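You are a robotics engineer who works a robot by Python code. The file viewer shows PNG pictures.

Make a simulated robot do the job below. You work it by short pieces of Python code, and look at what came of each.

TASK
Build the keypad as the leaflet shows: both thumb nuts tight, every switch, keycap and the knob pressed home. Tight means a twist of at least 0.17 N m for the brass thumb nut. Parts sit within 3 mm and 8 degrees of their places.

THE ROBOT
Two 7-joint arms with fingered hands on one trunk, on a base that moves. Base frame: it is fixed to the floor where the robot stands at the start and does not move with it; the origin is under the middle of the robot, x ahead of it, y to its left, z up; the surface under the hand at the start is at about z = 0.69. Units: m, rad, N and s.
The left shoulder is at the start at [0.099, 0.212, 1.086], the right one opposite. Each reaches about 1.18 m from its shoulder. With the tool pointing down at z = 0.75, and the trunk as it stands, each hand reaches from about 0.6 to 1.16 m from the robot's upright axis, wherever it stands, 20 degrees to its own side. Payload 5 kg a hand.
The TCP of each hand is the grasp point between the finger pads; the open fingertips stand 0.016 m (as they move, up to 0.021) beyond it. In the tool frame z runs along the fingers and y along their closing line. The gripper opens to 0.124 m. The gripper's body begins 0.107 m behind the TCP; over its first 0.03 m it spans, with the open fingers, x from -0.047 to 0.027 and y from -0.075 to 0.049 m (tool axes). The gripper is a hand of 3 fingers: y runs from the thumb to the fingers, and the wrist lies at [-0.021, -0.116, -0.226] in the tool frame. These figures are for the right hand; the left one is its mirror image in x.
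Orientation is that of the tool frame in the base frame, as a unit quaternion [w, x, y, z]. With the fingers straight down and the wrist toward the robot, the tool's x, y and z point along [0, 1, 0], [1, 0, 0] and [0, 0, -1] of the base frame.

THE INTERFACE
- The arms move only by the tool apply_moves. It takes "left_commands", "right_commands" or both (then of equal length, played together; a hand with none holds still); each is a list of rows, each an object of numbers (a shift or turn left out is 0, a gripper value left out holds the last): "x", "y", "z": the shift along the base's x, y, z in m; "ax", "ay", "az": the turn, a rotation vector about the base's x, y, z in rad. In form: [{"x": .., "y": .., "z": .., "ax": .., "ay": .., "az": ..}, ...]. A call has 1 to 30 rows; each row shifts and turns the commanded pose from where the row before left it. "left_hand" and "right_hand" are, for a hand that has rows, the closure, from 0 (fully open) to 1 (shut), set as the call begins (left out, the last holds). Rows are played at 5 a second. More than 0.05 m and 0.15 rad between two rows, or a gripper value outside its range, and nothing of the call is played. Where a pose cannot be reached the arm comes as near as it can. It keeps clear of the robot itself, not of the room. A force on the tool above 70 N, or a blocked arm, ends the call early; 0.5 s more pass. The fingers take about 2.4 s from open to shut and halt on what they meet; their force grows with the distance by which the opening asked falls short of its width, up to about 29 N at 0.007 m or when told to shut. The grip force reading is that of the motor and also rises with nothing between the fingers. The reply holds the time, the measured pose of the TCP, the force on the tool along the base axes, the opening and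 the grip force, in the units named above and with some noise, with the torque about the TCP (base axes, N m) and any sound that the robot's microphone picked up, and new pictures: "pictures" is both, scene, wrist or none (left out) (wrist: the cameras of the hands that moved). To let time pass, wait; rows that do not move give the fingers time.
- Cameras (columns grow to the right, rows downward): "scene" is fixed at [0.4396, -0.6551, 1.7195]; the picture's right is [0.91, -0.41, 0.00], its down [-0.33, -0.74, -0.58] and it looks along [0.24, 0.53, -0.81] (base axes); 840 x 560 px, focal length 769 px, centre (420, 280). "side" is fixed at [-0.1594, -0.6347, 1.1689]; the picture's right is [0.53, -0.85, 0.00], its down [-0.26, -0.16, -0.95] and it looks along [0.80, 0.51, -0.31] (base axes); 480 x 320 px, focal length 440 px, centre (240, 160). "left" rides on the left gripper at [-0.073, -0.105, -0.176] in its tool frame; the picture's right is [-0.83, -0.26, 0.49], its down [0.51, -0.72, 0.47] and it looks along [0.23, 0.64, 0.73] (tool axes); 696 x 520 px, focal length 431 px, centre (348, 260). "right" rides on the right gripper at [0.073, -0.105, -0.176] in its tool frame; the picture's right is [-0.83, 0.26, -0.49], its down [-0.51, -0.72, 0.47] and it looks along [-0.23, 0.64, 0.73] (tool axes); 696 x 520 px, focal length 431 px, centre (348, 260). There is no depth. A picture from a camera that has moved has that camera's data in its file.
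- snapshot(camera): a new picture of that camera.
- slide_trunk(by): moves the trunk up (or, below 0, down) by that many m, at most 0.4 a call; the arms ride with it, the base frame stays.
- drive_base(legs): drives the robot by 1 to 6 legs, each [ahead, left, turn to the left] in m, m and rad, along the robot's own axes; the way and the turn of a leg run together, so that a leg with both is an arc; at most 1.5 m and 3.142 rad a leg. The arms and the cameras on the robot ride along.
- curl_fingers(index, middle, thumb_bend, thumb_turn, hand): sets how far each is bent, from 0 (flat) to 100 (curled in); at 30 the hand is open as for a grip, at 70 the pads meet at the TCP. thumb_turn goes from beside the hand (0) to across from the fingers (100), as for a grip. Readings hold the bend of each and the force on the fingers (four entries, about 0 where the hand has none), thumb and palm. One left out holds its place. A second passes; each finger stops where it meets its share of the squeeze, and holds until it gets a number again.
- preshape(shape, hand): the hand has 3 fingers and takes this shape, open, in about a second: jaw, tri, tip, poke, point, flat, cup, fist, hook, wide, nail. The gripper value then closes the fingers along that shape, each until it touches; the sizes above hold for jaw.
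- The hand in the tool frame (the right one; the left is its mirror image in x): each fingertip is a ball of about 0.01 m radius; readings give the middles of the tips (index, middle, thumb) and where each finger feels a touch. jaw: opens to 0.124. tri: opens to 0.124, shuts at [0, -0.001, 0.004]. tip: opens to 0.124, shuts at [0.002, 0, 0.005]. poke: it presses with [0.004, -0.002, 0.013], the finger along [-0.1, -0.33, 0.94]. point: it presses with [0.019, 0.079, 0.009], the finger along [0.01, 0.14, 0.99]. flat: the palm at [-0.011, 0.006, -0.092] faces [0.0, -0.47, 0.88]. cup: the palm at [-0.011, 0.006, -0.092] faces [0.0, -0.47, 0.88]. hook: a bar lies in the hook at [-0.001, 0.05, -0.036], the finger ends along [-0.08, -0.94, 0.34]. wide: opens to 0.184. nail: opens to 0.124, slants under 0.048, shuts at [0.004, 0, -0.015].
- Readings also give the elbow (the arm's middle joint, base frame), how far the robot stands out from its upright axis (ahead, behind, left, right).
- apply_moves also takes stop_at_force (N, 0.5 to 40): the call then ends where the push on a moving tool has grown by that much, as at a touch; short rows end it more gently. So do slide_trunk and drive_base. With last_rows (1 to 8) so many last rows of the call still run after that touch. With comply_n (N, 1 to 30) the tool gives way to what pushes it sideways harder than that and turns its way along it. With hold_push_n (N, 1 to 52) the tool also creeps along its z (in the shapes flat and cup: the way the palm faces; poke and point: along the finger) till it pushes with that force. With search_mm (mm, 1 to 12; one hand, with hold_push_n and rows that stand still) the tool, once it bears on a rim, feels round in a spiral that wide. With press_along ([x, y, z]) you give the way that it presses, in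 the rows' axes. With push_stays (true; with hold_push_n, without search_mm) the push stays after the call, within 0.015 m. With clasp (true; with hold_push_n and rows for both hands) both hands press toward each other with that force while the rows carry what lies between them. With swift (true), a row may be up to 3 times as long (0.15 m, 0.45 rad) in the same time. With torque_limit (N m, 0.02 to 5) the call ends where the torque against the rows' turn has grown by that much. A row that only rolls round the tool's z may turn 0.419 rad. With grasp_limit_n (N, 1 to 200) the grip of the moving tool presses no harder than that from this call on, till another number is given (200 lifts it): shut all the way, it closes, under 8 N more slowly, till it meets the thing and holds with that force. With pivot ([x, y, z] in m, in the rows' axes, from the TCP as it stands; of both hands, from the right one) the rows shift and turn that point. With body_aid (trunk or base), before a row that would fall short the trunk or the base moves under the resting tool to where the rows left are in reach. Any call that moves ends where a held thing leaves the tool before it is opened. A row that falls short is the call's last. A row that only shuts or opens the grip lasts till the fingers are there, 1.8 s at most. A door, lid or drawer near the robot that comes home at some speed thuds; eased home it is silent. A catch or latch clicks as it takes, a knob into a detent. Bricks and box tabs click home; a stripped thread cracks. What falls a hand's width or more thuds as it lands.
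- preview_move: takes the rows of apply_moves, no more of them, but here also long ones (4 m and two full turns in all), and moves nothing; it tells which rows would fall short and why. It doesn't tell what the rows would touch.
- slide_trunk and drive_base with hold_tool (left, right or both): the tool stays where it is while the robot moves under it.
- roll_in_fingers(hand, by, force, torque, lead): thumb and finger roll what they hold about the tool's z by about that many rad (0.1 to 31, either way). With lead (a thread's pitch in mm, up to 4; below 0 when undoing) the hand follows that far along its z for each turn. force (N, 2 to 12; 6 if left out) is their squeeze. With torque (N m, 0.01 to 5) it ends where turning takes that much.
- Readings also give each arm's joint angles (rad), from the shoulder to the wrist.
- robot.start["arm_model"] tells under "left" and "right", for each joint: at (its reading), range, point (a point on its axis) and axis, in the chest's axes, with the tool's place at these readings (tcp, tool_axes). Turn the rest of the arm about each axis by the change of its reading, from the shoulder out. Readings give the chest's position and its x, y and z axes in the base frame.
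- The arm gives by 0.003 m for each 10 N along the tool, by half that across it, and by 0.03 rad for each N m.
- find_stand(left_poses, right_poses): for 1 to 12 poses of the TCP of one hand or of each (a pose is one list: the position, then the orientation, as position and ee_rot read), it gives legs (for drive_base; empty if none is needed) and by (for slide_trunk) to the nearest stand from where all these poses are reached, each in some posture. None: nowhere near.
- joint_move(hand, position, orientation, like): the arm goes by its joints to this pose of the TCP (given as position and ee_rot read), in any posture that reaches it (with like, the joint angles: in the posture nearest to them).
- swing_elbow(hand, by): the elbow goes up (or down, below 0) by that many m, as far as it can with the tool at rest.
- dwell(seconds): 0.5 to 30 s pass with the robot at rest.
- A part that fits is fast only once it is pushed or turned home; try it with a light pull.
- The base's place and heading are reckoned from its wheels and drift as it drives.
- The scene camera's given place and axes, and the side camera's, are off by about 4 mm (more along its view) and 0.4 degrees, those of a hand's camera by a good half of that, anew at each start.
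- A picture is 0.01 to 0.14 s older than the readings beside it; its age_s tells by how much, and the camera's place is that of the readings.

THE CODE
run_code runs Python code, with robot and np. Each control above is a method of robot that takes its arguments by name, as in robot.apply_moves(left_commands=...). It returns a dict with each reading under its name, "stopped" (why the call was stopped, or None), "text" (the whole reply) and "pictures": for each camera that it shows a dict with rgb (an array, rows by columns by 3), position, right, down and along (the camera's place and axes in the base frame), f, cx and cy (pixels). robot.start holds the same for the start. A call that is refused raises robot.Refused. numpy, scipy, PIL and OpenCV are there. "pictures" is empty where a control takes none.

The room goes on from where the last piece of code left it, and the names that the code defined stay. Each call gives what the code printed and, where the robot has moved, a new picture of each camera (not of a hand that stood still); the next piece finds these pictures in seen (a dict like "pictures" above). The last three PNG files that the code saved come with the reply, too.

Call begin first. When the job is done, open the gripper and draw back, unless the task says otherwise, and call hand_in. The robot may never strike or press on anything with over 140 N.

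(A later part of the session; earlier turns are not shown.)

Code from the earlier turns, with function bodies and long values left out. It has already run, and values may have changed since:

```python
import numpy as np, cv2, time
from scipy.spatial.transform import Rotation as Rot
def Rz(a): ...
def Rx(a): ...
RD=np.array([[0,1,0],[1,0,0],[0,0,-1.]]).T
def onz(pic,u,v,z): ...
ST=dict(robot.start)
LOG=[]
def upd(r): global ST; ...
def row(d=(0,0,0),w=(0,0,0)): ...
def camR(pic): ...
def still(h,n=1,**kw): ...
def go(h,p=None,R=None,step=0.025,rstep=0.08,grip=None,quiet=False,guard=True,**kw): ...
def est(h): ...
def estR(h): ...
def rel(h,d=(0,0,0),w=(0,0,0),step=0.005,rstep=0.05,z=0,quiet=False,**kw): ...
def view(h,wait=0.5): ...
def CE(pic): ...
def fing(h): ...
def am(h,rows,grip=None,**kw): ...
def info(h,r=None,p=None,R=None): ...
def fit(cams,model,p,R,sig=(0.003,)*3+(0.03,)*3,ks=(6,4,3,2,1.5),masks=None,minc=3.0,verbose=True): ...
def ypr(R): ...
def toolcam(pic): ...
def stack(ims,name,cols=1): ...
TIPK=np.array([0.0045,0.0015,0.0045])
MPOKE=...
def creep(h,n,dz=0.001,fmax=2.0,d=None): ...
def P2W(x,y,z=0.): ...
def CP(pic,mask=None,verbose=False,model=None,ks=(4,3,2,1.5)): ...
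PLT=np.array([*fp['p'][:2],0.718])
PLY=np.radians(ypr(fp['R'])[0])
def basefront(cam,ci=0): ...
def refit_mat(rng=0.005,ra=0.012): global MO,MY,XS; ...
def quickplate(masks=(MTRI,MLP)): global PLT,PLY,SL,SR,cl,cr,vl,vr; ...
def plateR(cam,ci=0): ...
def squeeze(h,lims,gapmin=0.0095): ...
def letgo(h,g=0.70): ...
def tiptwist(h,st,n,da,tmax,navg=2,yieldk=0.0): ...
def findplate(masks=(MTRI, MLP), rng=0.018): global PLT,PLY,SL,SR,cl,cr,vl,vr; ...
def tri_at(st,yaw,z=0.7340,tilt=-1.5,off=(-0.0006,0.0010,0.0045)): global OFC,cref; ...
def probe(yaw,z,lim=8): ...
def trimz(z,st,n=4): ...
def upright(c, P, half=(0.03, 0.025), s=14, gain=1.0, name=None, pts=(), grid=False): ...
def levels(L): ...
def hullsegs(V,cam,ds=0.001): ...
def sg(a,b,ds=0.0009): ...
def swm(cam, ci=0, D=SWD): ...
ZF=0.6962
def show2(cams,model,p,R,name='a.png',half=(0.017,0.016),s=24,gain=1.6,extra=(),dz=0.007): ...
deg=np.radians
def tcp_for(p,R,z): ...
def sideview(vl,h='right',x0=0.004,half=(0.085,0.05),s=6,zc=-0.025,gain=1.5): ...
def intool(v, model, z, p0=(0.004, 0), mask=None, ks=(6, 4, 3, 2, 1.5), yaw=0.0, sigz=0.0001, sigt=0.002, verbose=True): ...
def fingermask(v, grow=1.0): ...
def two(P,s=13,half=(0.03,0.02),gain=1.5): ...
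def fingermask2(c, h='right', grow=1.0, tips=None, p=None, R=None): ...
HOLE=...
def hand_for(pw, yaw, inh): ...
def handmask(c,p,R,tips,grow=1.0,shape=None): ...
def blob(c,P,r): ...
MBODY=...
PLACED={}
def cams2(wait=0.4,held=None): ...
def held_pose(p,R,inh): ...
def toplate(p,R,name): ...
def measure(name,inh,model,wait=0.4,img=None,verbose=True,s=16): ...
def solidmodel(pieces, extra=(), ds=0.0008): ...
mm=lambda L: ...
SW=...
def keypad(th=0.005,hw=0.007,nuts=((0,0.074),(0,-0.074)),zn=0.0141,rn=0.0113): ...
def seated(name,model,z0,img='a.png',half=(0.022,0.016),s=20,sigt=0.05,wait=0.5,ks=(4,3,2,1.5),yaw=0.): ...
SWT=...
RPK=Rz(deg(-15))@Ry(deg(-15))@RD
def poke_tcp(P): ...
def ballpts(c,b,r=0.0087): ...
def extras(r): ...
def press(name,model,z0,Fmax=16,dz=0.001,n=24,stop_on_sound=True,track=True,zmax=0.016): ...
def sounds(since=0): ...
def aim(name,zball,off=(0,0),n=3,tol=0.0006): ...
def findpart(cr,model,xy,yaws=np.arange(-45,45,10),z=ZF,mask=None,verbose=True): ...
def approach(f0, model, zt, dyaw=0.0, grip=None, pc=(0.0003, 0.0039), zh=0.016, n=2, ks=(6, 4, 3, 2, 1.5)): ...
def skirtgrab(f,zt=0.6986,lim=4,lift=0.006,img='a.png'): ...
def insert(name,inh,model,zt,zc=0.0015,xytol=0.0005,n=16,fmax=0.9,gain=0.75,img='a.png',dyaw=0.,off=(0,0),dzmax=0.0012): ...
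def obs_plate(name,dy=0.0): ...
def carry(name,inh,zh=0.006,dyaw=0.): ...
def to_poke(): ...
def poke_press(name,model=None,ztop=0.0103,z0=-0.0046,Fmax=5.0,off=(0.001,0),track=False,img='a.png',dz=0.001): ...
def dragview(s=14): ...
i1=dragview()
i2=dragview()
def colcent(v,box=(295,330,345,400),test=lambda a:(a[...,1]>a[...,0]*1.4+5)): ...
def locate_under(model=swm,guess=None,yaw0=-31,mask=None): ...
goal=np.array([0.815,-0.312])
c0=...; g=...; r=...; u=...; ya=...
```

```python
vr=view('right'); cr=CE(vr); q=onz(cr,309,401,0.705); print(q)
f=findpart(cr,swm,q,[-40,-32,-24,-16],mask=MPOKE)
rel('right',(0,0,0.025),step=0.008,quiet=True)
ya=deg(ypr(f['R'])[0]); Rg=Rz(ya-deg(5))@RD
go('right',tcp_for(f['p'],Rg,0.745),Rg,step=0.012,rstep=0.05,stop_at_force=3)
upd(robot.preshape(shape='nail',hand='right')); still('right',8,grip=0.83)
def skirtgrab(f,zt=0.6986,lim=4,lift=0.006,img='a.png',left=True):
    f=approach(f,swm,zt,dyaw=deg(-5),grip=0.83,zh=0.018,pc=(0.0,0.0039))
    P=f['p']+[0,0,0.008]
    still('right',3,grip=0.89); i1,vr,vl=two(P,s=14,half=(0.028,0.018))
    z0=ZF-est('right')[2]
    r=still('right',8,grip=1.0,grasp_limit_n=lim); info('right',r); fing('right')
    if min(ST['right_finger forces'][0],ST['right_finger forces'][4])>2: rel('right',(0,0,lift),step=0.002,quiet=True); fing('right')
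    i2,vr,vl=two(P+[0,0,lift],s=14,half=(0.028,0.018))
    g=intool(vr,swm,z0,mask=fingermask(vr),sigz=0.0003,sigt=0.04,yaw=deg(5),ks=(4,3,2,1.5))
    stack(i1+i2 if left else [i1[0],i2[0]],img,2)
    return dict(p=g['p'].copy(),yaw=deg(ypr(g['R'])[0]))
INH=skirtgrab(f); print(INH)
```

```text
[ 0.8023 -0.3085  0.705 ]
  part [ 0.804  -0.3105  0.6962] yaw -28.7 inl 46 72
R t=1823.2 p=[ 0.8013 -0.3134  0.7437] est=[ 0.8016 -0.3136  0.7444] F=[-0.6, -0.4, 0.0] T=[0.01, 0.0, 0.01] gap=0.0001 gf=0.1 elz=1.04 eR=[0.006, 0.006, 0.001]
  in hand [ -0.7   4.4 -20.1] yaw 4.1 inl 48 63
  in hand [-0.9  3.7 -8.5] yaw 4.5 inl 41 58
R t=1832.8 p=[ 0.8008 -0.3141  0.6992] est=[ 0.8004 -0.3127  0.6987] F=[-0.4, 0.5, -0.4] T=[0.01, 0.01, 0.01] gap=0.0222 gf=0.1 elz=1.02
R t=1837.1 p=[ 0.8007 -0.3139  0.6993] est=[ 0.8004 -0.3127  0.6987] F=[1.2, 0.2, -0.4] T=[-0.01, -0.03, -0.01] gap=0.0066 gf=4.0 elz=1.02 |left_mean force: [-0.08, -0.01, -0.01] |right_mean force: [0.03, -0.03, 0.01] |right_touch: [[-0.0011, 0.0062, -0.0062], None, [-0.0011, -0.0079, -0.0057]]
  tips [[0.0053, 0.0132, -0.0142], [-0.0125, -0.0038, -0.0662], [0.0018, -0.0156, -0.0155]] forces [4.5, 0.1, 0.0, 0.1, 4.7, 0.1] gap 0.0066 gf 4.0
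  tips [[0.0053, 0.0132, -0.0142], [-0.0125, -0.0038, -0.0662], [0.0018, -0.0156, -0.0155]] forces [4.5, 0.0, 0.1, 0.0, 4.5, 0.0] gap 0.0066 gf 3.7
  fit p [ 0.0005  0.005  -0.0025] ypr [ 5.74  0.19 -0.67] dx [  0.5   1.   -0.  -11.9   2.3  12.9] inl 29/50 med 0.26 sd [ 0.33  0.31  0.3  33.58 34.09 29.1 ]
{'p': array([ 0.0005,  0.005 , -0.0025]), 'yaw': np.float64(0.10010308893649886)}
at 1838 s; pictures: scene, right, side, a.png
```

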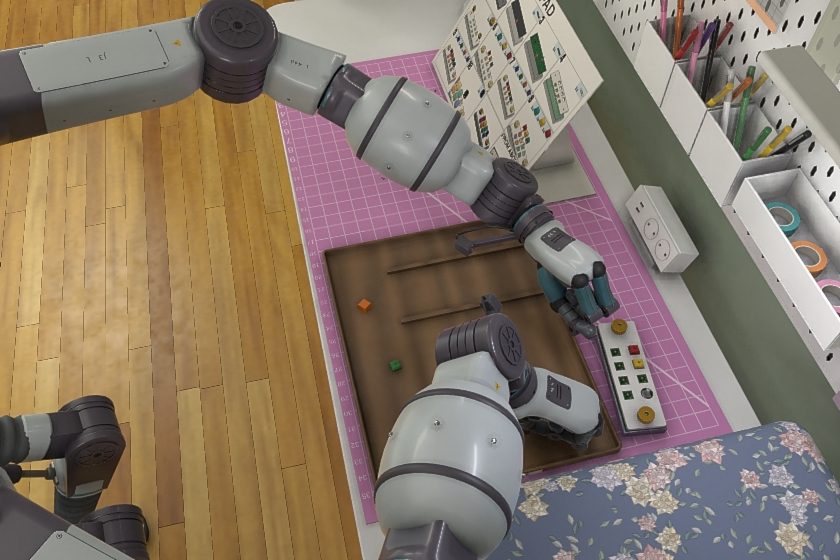

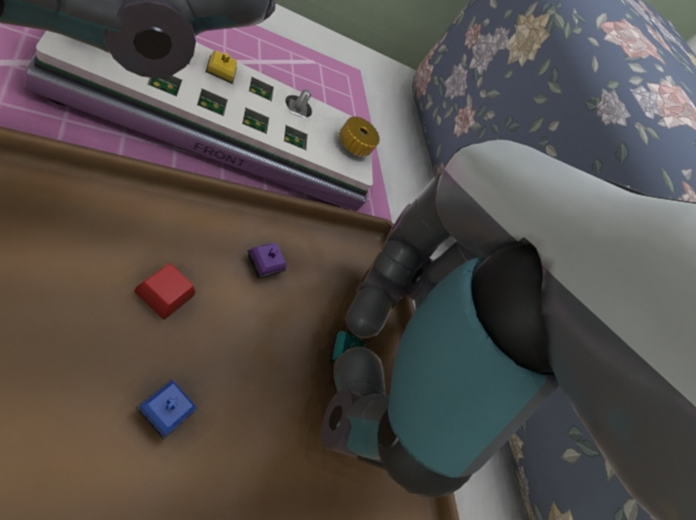

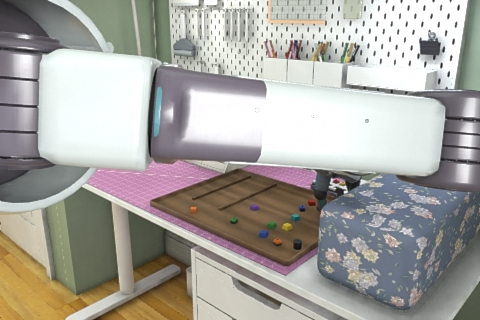

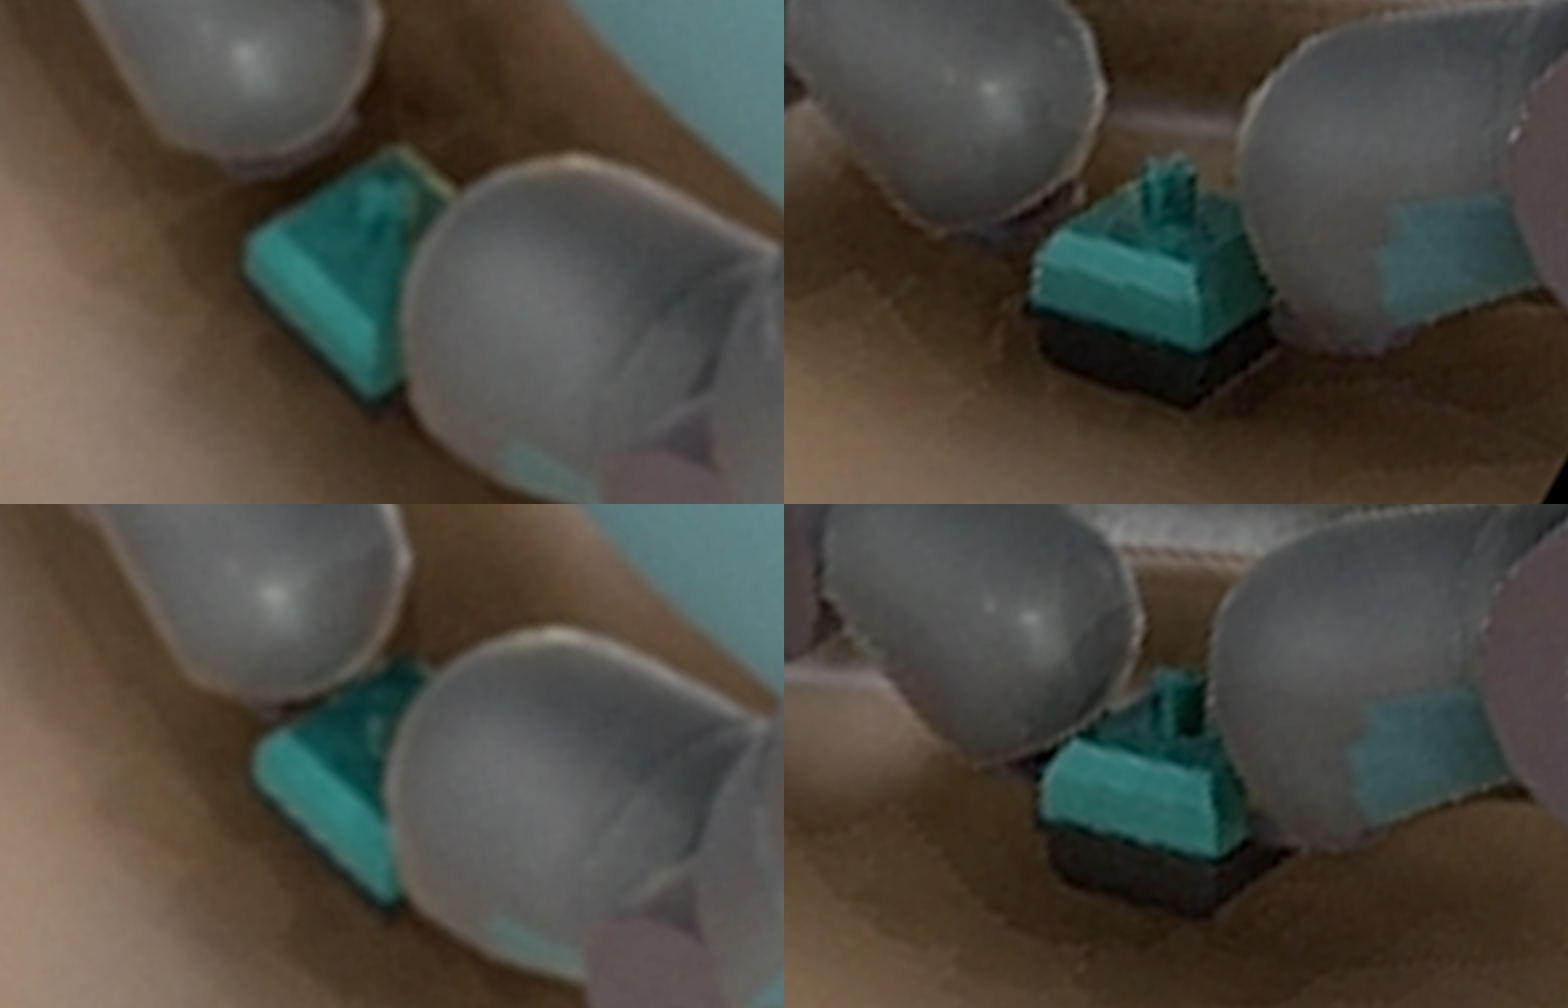

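```python
def insert(name,inh,model,zt,zc=0.0015,xytol=0.0005,n=16,fmax=0.8,gain=0.7,img='a.png',dyaw=0.,off=(0,0)):
    g0=ST['right_finger_gap']; f=None; why='steps'
    for i in range(n):
        f=measure(name,inh,model); F=np.array(ST['right_mean force'])
        e=P2W(HOLE[name][0]+off[0],HOLE[name][1]+off[1],zc)-f['p']; z=f['p'][2]-PLT[2]; da=PLY+dyaw-deg(ypr(f['R'])[0])
        if abs(ST['right_finger_gap']-g0)>0.003: why='slipped'; break
        if np.linalg.norm(e[:2])>0.006 or f['inl']<0.4*f['n']: why='lost'; break
        if F[2]>fmax+0.3 or np.linalg.norm(F[:2])>1.8: why='force'; break
        Q=f['Rt']@RD.T; inh['p']=0.4*inh['p']+0.6*Q.T@(f['p']-f['pt']); inh['R']=Q.T@f['R']
        ok=np.linalg.norm(e[:2])<xytol and abs(da)<0.03
        if ok and z<zc+0.0008: why='centred'; break
        d=e*gain; d[2]=-min(0.002,max(0.0005,(z-zc)*0.55)) if z>zc+0.0008 else (0.0006 if z<zc-0.0008 else 0)
        if np.linalg.norm(e[:2])<0.00025: d[:2]=0
        w=np.array([0,0,da*0.7 if abs(da)>0.02 else 0]); d+=np.cross(w,f['pt']-f['p'])
        r=rel('right',d,w,quiet=True)
        if extras(r): print('   ',extras(r))
        if r['stopped']: why='stopped'; break
    if why=='centred':
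        F0=np.array(ST['right_mean force'])*0.5; k=int(np.ceil((z-zt)/0.001)); 
        for j in range(k):
            r=am('right',[row((0,0,-(z-zt)/k)),row(),row(),row()]); F=np.array(ST['right_mean force'])-F0
            print('   down to %.1f'%((z-(j+1)*(z-zt)/k)*1000),np.round(F,1),ST['right_finger_gap'],extras(r))
            if F[2]>fmax or r['stopped']: break
        why='down'
    print('  insert ends:',why); f['why']=why
    if img:
        P=P2W(*HOLE[name],0.005); vr=view('right',0); vl=view('left',0)
        f['ims']=[upright(CE(v),P,(0.028,0.018),14,1.6)['im'] for v in (vr,vl)]; stack(f['ims'],img,2)
    return f
def release(name,model,z0,f0=None,grip=0.86,up=0.025,shift=None):
    r=still('right',4,grip=grip); print('  open',ST['right_finger_gap'],ST['right_mean force'],ST['right_finger forces'],extras(r))
    if max(ST['right_finger forces'])>1.0: print('  still touching'); return None
    rel('right',(0,0,up),step=0.003,quiet=True)
    f=seated(name,model,z0,img=None)
    stack((f0['ims'] if f0 else [])+show2(f['cams'],model,f['p'],f['R'],name=None,half=(0.028,0.018),s=14,gain=1.5,dz=0.009),'a.png',2); return f
n0=len(LOG)
carry('teal',INH)
f=insert('teal',INH,SW,-0.002)
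if f['why']=='down': f=release('teal',SWT,-0.0044,f)
print(sounds(n0))
```

```text
R t=1847.6 p=[ 0.9595 -0.2982  0.7264] est=[ 0.9589 -0.2982  0.7265] F=[-0.3, -1.1, 0.0] T=[-0.06, 0.04, 0.0] gap=0.0060 gf=4.5 elz=1.03 eR=[0.007, -0.003, 0.005] |right_touch: [[0.0003, 0.0064, -0.006], None, [0.0007, -0.0082, -0.0045]]
  by hand [ 1.71 -0.39  5.06] [-0.2  0.1  0.4] | seen [ 0.63 -0.79  5.3 ] [-1.3 -0.3  1.7] inl 105 141 plate inl [200, 285] F [-0.14, -0.08, 0.0]
  by hand [-0.01 -0.27  2.99] [-0.4 -0.3  1.7] | seen [-0.38 -0.5   3.19] [-0.4 -2.   0.4] inl 100 142 plate inl [194, 271] F [0.03, 0.19, 0.57]
  by hand [-0.23 -0.43  2.08] [-0.4 -1.9  0.4] | seen [-0.61 -0.43  2.47] [ 0.8 -3.1  0. ] inl 99 142 plate inl [192, 269] F [-0.15, -0.31, 0.5]
  by hand [0.82 0.31 1.37] [ 0.8 -3.2  0. ] | seen [0.8  0.09 1.65] [ 0.9 -2.1 -1.5] inl 88 129 plate inl [193, 266] F [0.18, -0.15, 0.13]
  by hand [0.79 0.19 1.53] [ 0.9 -2.1 -1.5] | seen [-0.21  1.37  2.63] [ 0.6 -2.7 -2.6] inl 92 122 plate inl [191, 265] F [-0.06, 0.1, -0.29]
  by hand [ 0.07 -0.1   2.18] [ 0.6 -2.7 -2.6] | seen [-0.8   0.63  2.52] [ 0.4 -1.7 -1.1] inl 102 132 plate inl [192, 266] F [-0.11, -0.04, -0.27]
  by hand [-0.42  0.33  1.41] [ 0.4 -1.7 -1.1] | seen [-0.67  0.41  1.57] [ 0.2 -1.2 -2.5] inl 98 130 plate inl [193, 264] F [-0.16, -0.08, 0.03]
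  by hand [0.29 0.27 1.45] [ 0.3 -1.2 -2.5] | seen [0.01 0.52 1.7 ] [ 0.2 -0.9 -1.8] inl 100 138 plate inl [191, 262] F [0.4, -0.23, 0.11]
  by hand [-0.23  0.32  1.64] [ 0.2 -0.9 -1.8] | seen [-0.36  0.39  1.64] [ 0.2 -1.2 -1.6] inl 101 138 plate inl [190, 264] F [0.25, 0.26, 0.15]
  by hand [ 0.62 -0.75  1.62] [ 0.2 -1.2 -1.6] | seen [ 0.56 -0.59  1.46] [ 0.1 -1.1 -0.4] inl 103 136 plate inl [199, 266] F [-0.21, -0.05, -0.2]
  by hand [ 0.59 -0.66  1.53] [ 0.1 -1.1 -0.3] | seen [ 0.66 -0.58  1.37] [ 0.1 -1.2  0.1] inl 103 135 plate inl [198, 265] F [-0.02, -0.12, 0.03]
  by hand [-0.19  1.48  1.49] [ 0.1 -1.2  0.1] | seen [-0.16  1.62  1.53] [-0.2 -0.8  0.1] inl 106 138 plate inl [191, 261] F [-0.17, -0.07, 0.04]
  by hand [ 0.64 -0.53  2.46] [-0.2 -0.8  0.1] | seen [ 0.62 -0.53  2.38] [-0.6 -1.   0.3] inl 109 134 plate inl [200, 263] F [-0.19, 0.33, -0.05]
  by hand [0.75 0.48 1.41] [-0.7 -1.   0.2] | seen [0.76 0.47 1.39] [-0.1 -1.3  0.3] inl 96 139 plate inl [195, 262] F [-0.21, -0.26, -0.2]
  by hand [-0.38 -0.45  1.36] [-0.1 -1.4  0.3] | seen [-0.31 -0.5   1.31] [ 0.  -1.1  0. ] inl 106 136 plate inl [191, 259] F [-0.21, -0.44, -0.23]
  by hand [-0.21  0.52  1.32] [ 0. -1. -0.] | seen [-0.23  0.37  1.35] [ 0.2 -0.8 -0.8] inl 98 135 plate inl [191, 263] F [0.12, 0.26, -0.09]
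   down to 0.5 [-0.2 -0.3  0.3] 0.0049 []
   down to -0.3 [ 0.4 -1.   0.8] 0.0056 []
   down to -1.2 [-0.4 -1.6  3.3] 0.0056 []
  insert ends: down
  open 0.0179 [-0.26, -0.15, 0.63] [0.2, 0.0, 0.0, 0.0, 0.0, 0.1] []
  teal sits at [ 0.56  0.37 -4.82] [-1.1  0.4  0.9] inl 105 200 plate [208, 291] [-0.4  0.7]
[]
at 1870 s; pictures: scene, right, left, side, a.png
```

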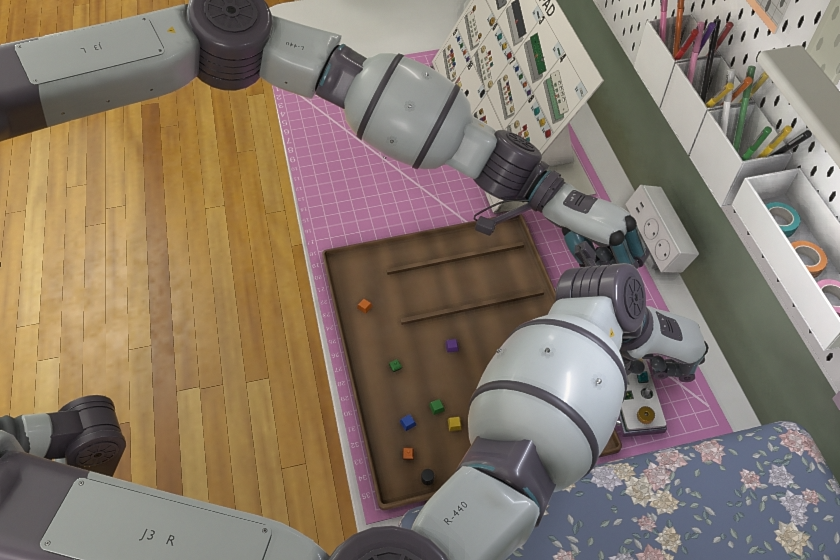

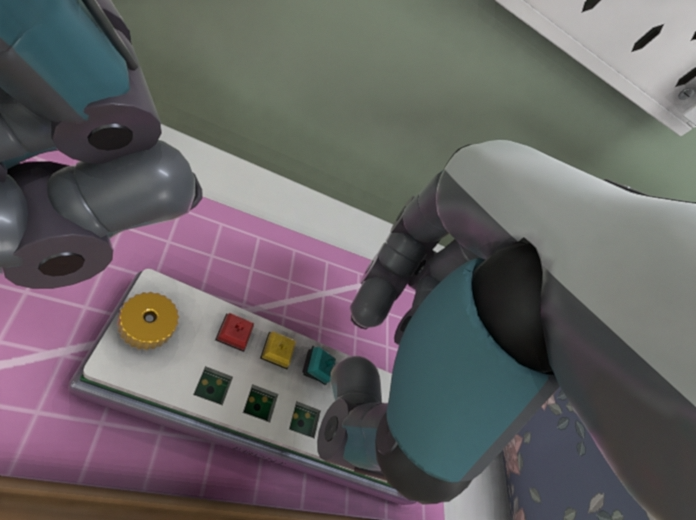

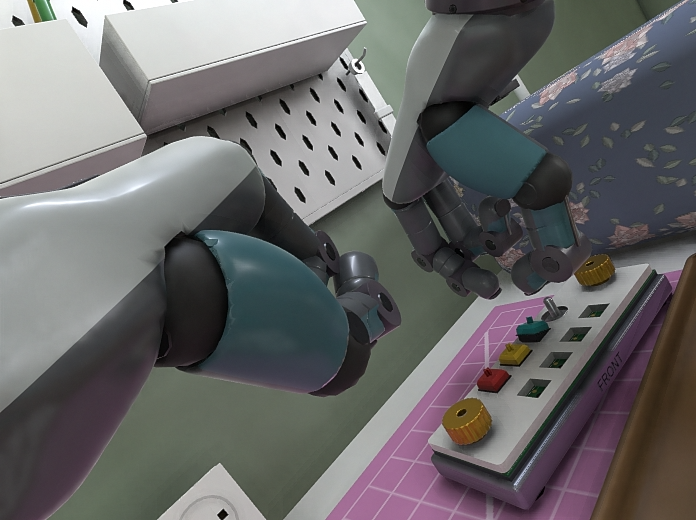

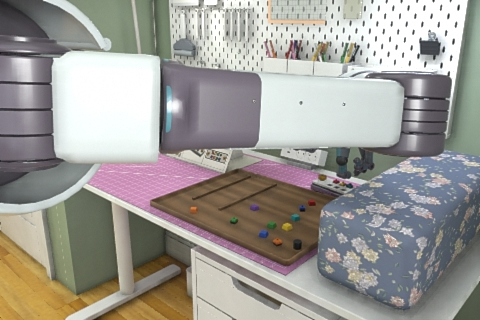

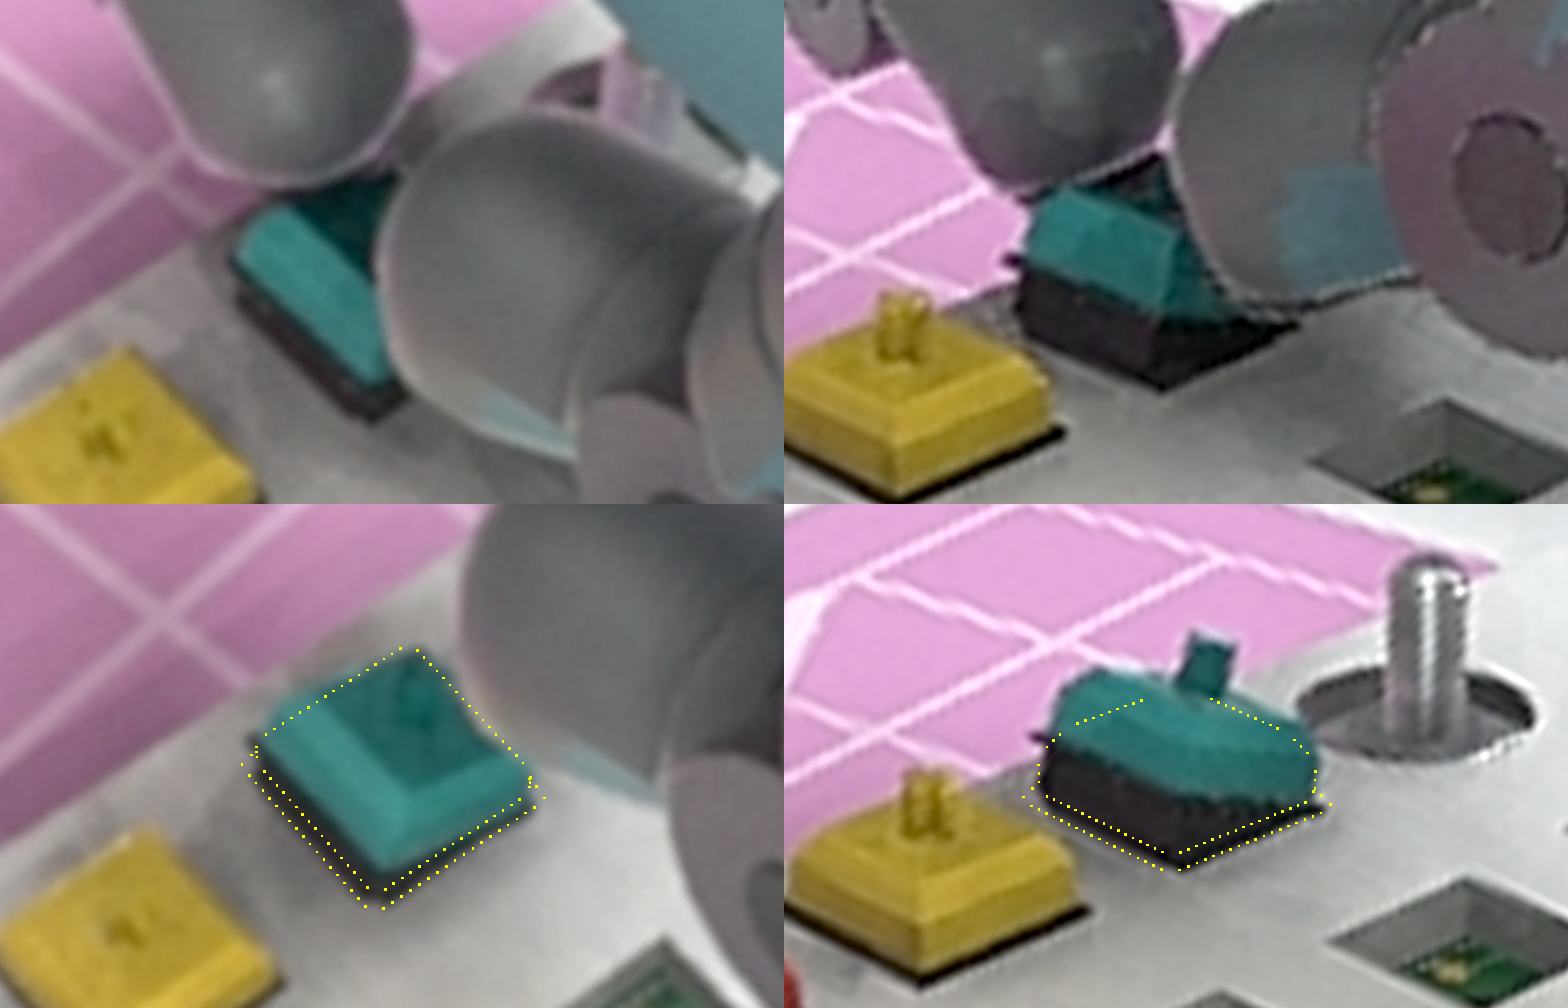

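```python
cams=f['cams']; best=None
SWC=solidmodel([('k',mm([(2,13.4),(5,13.4)]),False),('k',mm([(5,15.6),(5.8,15.6)]),False),('c',mm([(5.8,14),(8.8,14),(11,11)]),True),('c',mm([(11,3.4),(15,3.4)]),True)])
masks=[handmask(c,f['pt'],f['Rt'],np.array(ST['right_fingertips'])) for c in cams]
for a in (12,18,24):
  for y in (0,0.001,0.002):
    g=fit(cams,SWC,P2W(0.014,-0.012+y,-0.0022),Rz(PLY)@Rx(deg(a)),sig=(0.001,0.002,0.002,0.15,0.15,0.1),masks=masks,ks=(4,3,2,1.5),verbose=False)
    if best is None or g['inl']>best['inl']: best=g
print(toplate(best['p'],best['R'],'teal'),best['inl'],best['n'])
show2(cams,SWC,best['p'],best['R'],half=(0.022,0.016),s=20,gain=1.8);
for nm,q in (('taper mid',(0,0.00625,0.0099)),('foot +y',(0,0.0056,0)),('body +y',(0,0.0067,0.002)),('flange -y',(0,-0.0078,0.005)),('body -y',(0,-0.0067,0.005))):
    print(nm,toplate(best['p']+best['R']@np.array(q),Rz(PLY),'teal')[0])
```

```text
(array([-0.35,  3.2 , -1.41]), array([ 0.4, -1.1, 21. ])) 127 135
taper mid [-0.58  5.49 10.07]
foot +y [-0.43  8.43  0.59]
body +y [-0.47  8.74  2.85]
flange -y [-0.32 -5.87  0.47]
body -y [-0.34 -4.85  0.86]
at 1870 s; pictures: a.png
```

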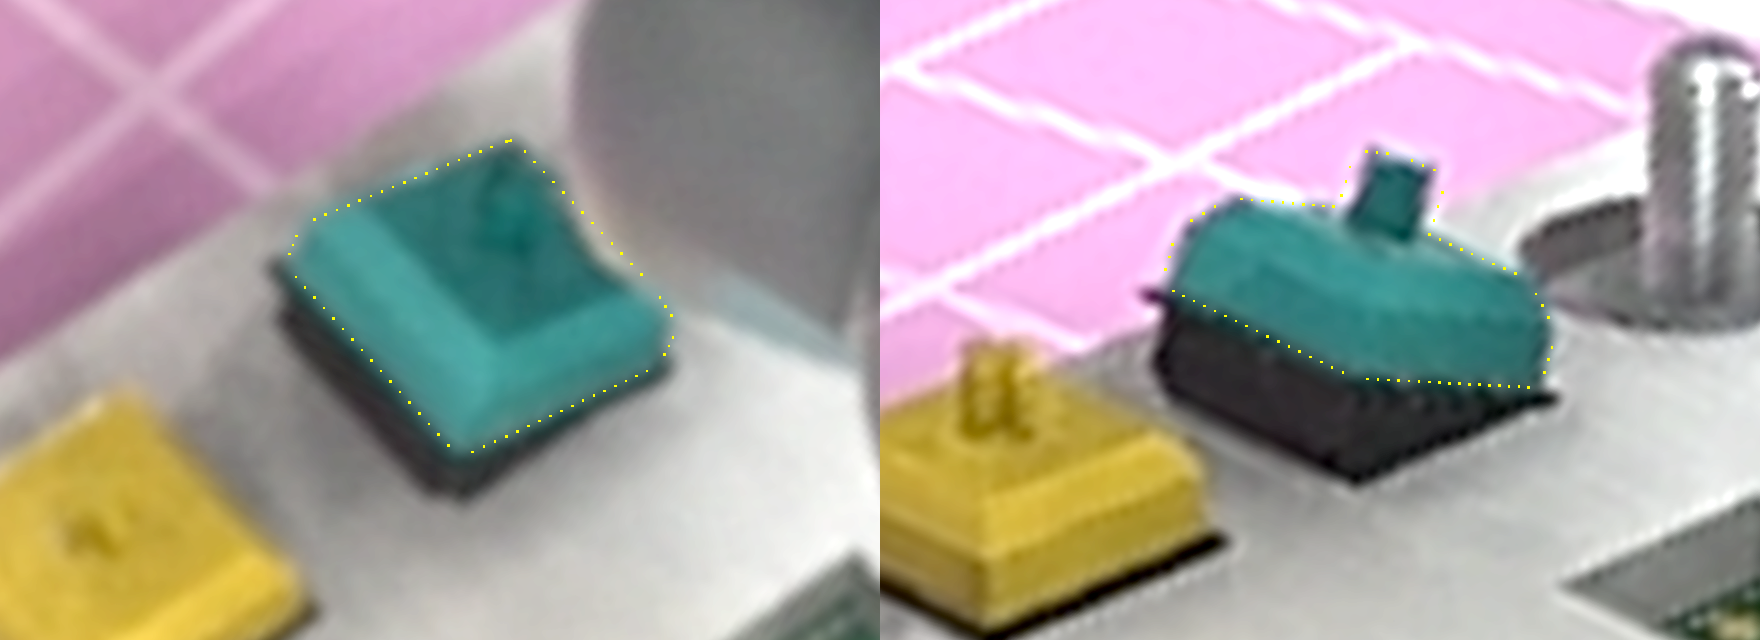

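```python
n0=len(LOG); to_poke()
go('right',poke_tcp(P2W(0.014,-0.012+0.014,0.036)),RPK,step=0.01,rstep=0.05,stop_at_force=2.5,quiet=True)
go('right',poke_tcp(P2W(0.014,-0.012+0.014,0.025)),RPK,step=0.004,stop_at_force=2,quiet=True)
aim('teal',0.0185,off=(-0.0003,0.0135))
def plateview(name,z=0.008,s=11,half=(0.028,0.02),gain=1.6):
    vr=view('right',0); vl=view('left',0); return [upright(CE(v),P2W(*HOLE[name],z),half,s,gain)['im'] for v in (vr,vl)]
ims=[plateview('teal',0.011)[1]]; d=Rz(PLY)@np.array([0,-0.001,-0.0003])
for k in range(5):
    r=am('right',[row(d),row(),row(),row()]); F=np.array(ST['right_mean force'])
    cams,masks,pt,Rt=cams2(0.5,P2W(*HOLE['teal'])); print(k,toplate(pt+Rt@TIPK,Rz(PLY),'teal')[0],F,ST['right_finger forces'][0],extras(r))
    ims.append(plateview('teal',0.011)[1])
    if ST['right_finger forces'][0]>1.2: break
stack(ims,'a.png',3)
```

```text
ball [ 0.62 12.35 23.7 ] [218, 313]
  ball [ 0.65 13.2  18.98] [209, 310]
  ball [-0.33 13.25 17.99] [206, 308]
0 [-0.45 12.27 17.98] [ 0.02 -0.3  -0.11] 0.0 []
1 [-0.46 12.29 17.99] [-0.17 -0.14 -0.31] 0.1 []
2 [-0.58 11.3  18.01] [-0.03  0.04 -0.18] 0.1 []
3 [-0.7  10.29 17.01] [-0.27  0.16  0.09] 0.0 []
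4 [ 0.03  8.21 16.98] [-0.09  0.04  0.03] 0.1 []
at 1888 s; pictures: scene, right, side, a.png
```

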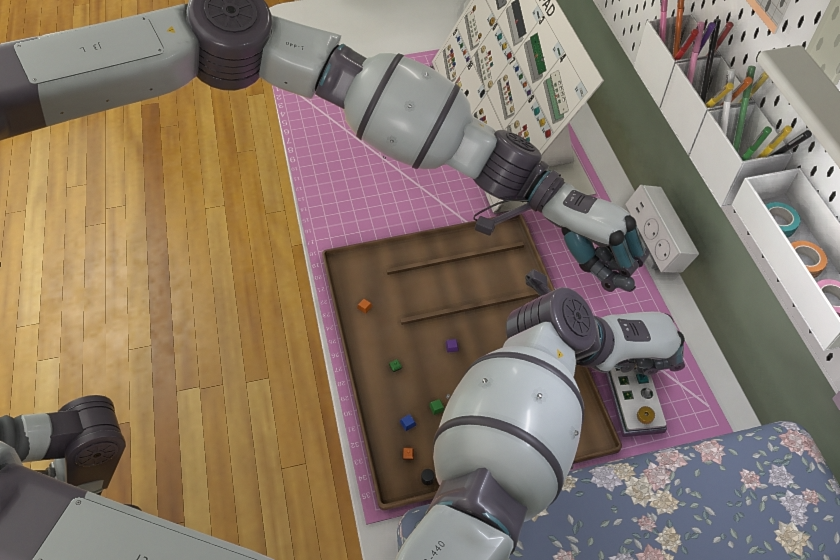

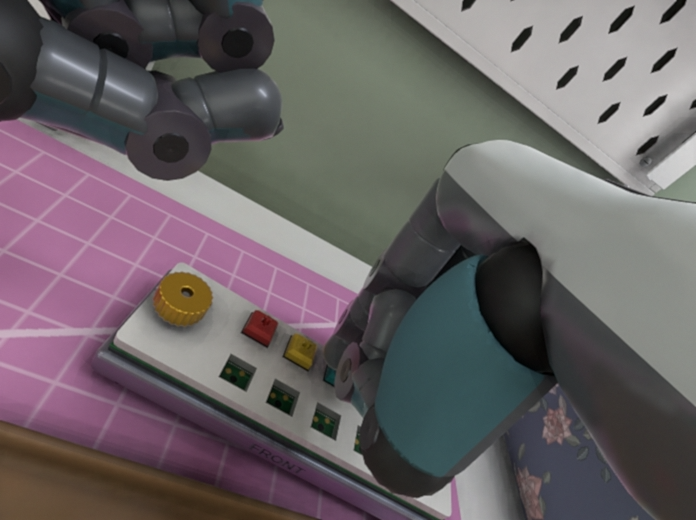

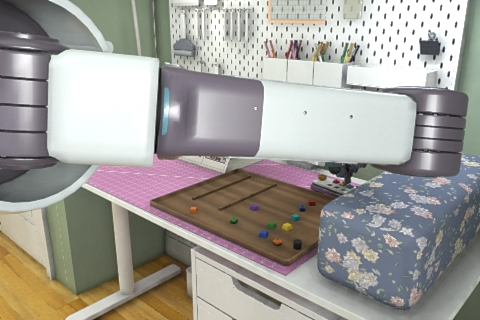

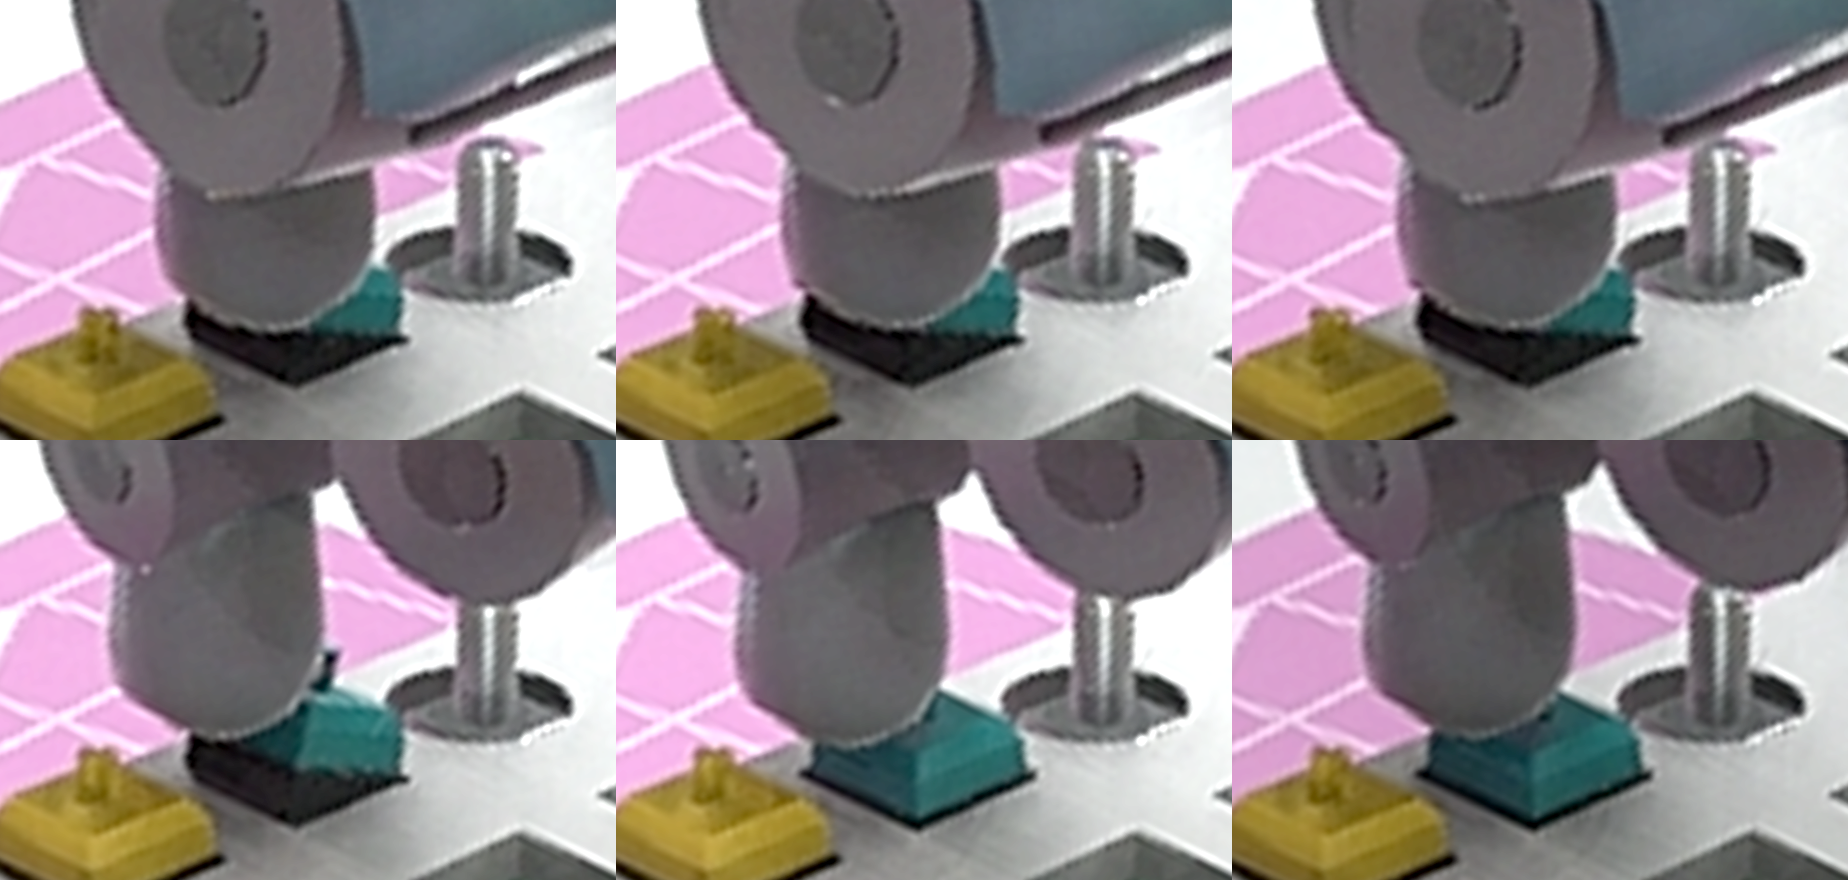

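```python
rel('right',(0,0,0.012),step=0.003,quiet=True)
PLACED['teal']=(0.004,0.0115)
f=poke_press('teal'); print(sounds(n0)); print(ST['chest axes'],ST['chest position'])
```

```text
ball [ 2.41 -2.01 24.01] [253, 300]
  ball [ 0.58  0.04 20.84] [240, 307]
  -0.9 F [-0.1  0.1  0.4]  []
  -2.0 F [-0.1 -0.2  0.3]  []
  -2.9 F [0.  0.  0.9]  []
  -4.0 F [0.1 0.1 3. ]  []
  -5.0 F [0.2 0.1 3.7]  [('heard', 'snap')]
  teal sits at [ 0.17  0.12 -4.61] [ 0.8 -0.6  0.4] inl 210 219 plate [258, 311] [-0.3  0.7]
  [('time_s: 1897.9', 'heard: snap')]
[('time_s: 1897.9', 'heard: snap')]
[[0.807, 0.0, -0.5906], [0.0, 1.0, 0.0], [0.5906, 0.0, 0.807]] [0.0825, 0.0011, 1.0973]
at 1901 s; pictures: scene, right, side, a.png
```

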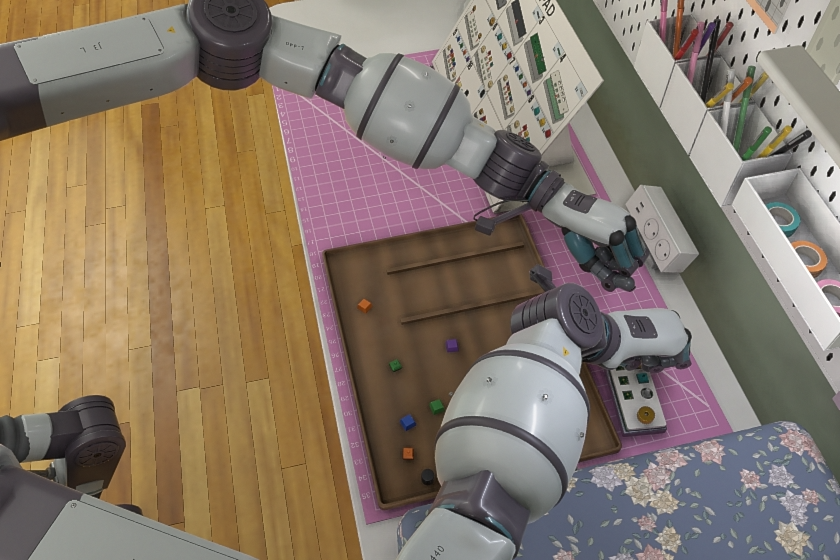

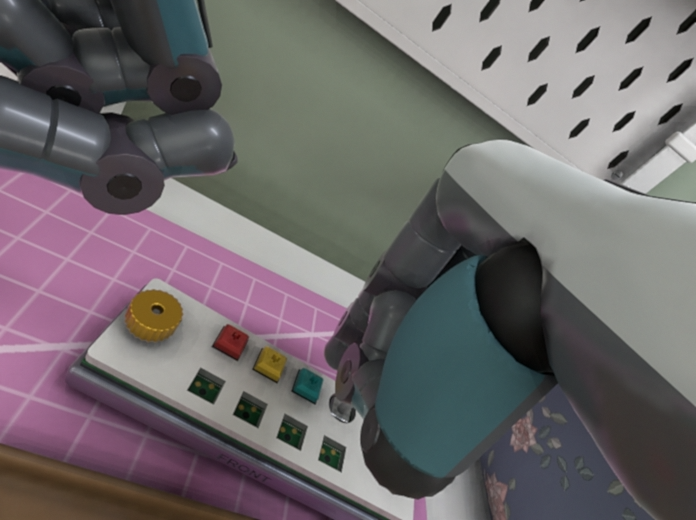

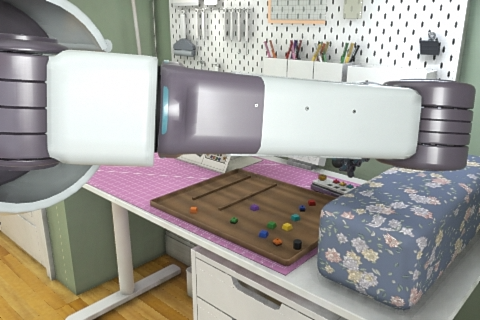

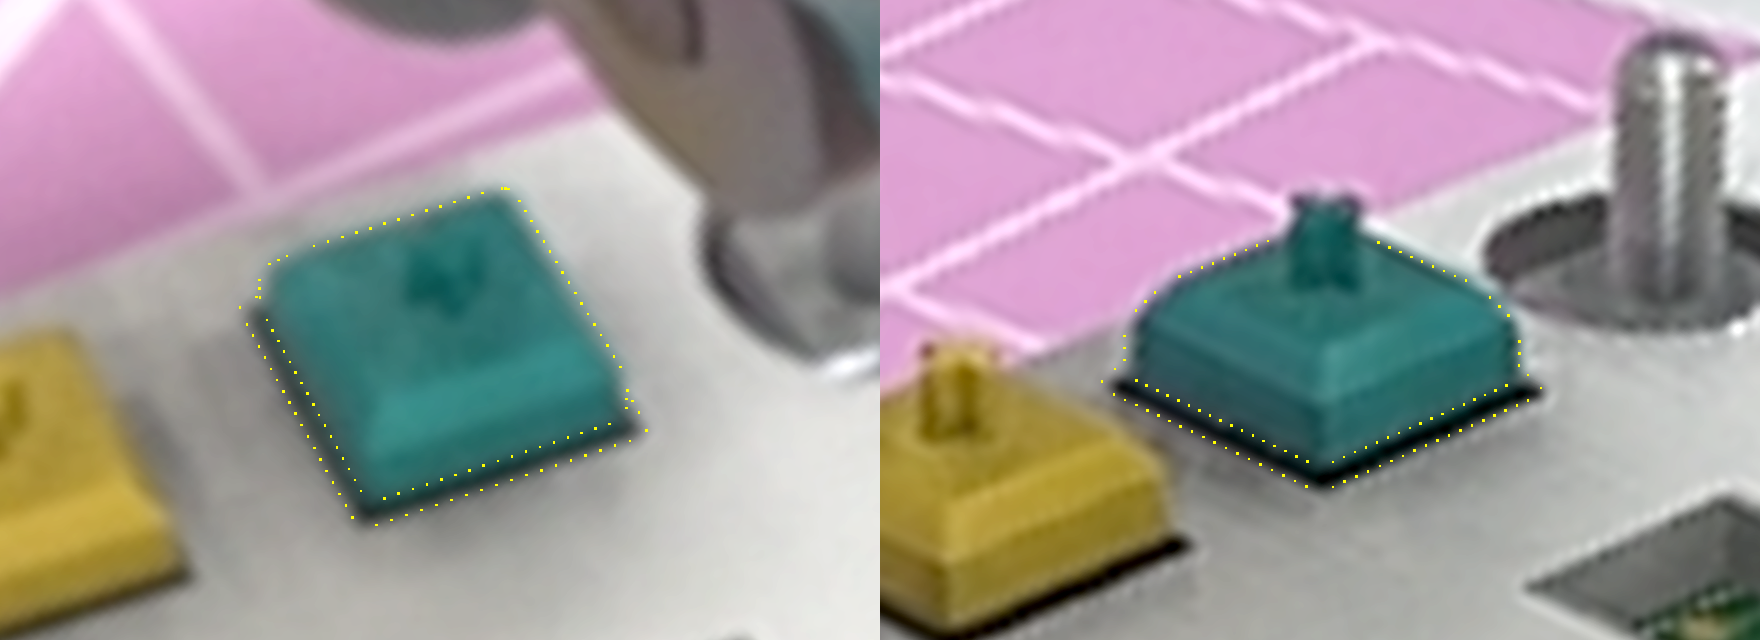

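```python
def tp():
    vr=view('right'); c0=CE(vr); m=MPOKE.copy() if ST['right_shape']=='poke' else (MBODY|handmask(c0,est('right'),estR('right'),vr['tips']))
    for n,(h,r) in PLACED.items(): m|=blob(c0,P2W(*HOLE[n],h),r)
    c=CP(vr,mask=m); ct=toolcam(vr); Rt=camR(c)@camR(ct).T; return c['position']-Rt@ct['position'],Rt
p0,R0=tp(); D=np.zeros(3); W=np.zeros(3)
seq=[((0.00025,0,0),(0,0,0))]*6+[((0,0.00025,0),(0,0,0))]*6+[((0,0,0),(0.002,0,0))]*7+[((0,0,0),(0,0,0.003))]*4
for d,w in seq:
    am('right',[row(d,w)]); D+=d; W+=w; p,R=tp()
    print(np.round(D*1000,2),np.round(W*1000,0),'->',np.round((p-p0)*1000,2),np.round(Rot.from_matrix(R@R0.T).as_rotvec()*1000,1))
```

```text
[0.25 0.   0.  ] [0. 0. 0.] -> [-0.01  0.01  0.03] [ 0.   0.5 -0.1]
[0.5 0.  0. ] [0. 0. 0.] -> [-0.01  0.02 -0.  ] [-0.   0.2 -0.1]
[0.75 0.   0.  ] [0. 0. 0.] -> [ 0.47 -1.27 -0.04] [-0.   0.1  0. ]
[1. 0. 0.] [0. 0. 0.] -> [ 0.89 -0.4   0.9 ] [ 0.1  0.1 -0. ]
[1.25 0.   0.  ] [0. 0. 0.] -> [ 0.87 -0.36  0.9 ] [0.1 0.  0.1]
[1.5 0.  0. ] [0. 0. 0.] -> [ 0.85 -0.39  0.88] [ 0.1 -0.6  0.3]
[1.5  0.25 0.  ] [0. 0. 0.] -> [1.28 0.53 0.85] [ 0.2  0.9 -0.2]
[1.5 0.5 0. ] [0. 0. 0.] -> [1.25 0.55 0.88] [ 0.1  0.3 -0. ]
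[1.5  0.75 0.  ] [0. 0. 0.] -> [1.52 0.03 0.89] [ 0.1  0.7 -0.2]
[1.5 1.  0. ] [0. 0. 0.] -> [1.53 0.08 0.89] [-0.1  0.2 -0.1]
[1.5  1.25 0.  ] [0. 0. 0.] -> [1.51 0.07 0.92] [-0.1  0.  -0.1]
[1.5 1.5 0. ] [0. 0. 0.] -> [0.61 0.48 0.89] [ 0.4  0.8 -0. ]
[1.5 1.5 0. ] [2. 0. 0.] -> [0.59 0.48 0.9 ] [ 0.3  0.7 -0. ]
[1.5 1.5 0. ] [4. 0. 0.] -> [0.6  0.51 0.92] [0.4 0.5 0.1]
[1.5 1.5 0. ] [6. 0. 0.] -> [0.97 1.41 0.88] [ 0.2  0.8 -0.1]
[1.5 1.5 0. ] [8. 0. 0.] -> [1.02 1.67 0.92] [ 7.9 -3.3 -0.1]
[1.5 1.5 0. ] [10.  0.  0.] -> [1.01 1.6  0.88] [ 7.7 -3.5 -0.2]
[1.5 1.5 0. ] [12.  0.  0.] -> [1.26 1.11 0.94] [ 7.8 -3.4 -0.3]
[1.5 1.5 0. ] [14.  0.  0.] -> [1.28 1.15 0.92] [ 7.8 -3.3 -0.2]
[1.5 1.5 0. ] [14.  0.  3.] -> [1.29 1.14 0.94] [ 7.8 -2.8 -0.3]
[1.5 1.5 0. ] [14.  0.  6.] -> [ 1.81 -0.08  0.95] [ 8.2 -3.3  8.8]
[1.5 1.5 0. ] [14.  0.  9.] -> [0.84 0.26 0.89] [ 7.9 -4.1  8.7]
[1.5 1.5 0. ] [14.  0. 12.] -> [0.89 0.36 0.93] [ 8.  -3.4  8.6]
at 1922 s; pictures: scene, side
```

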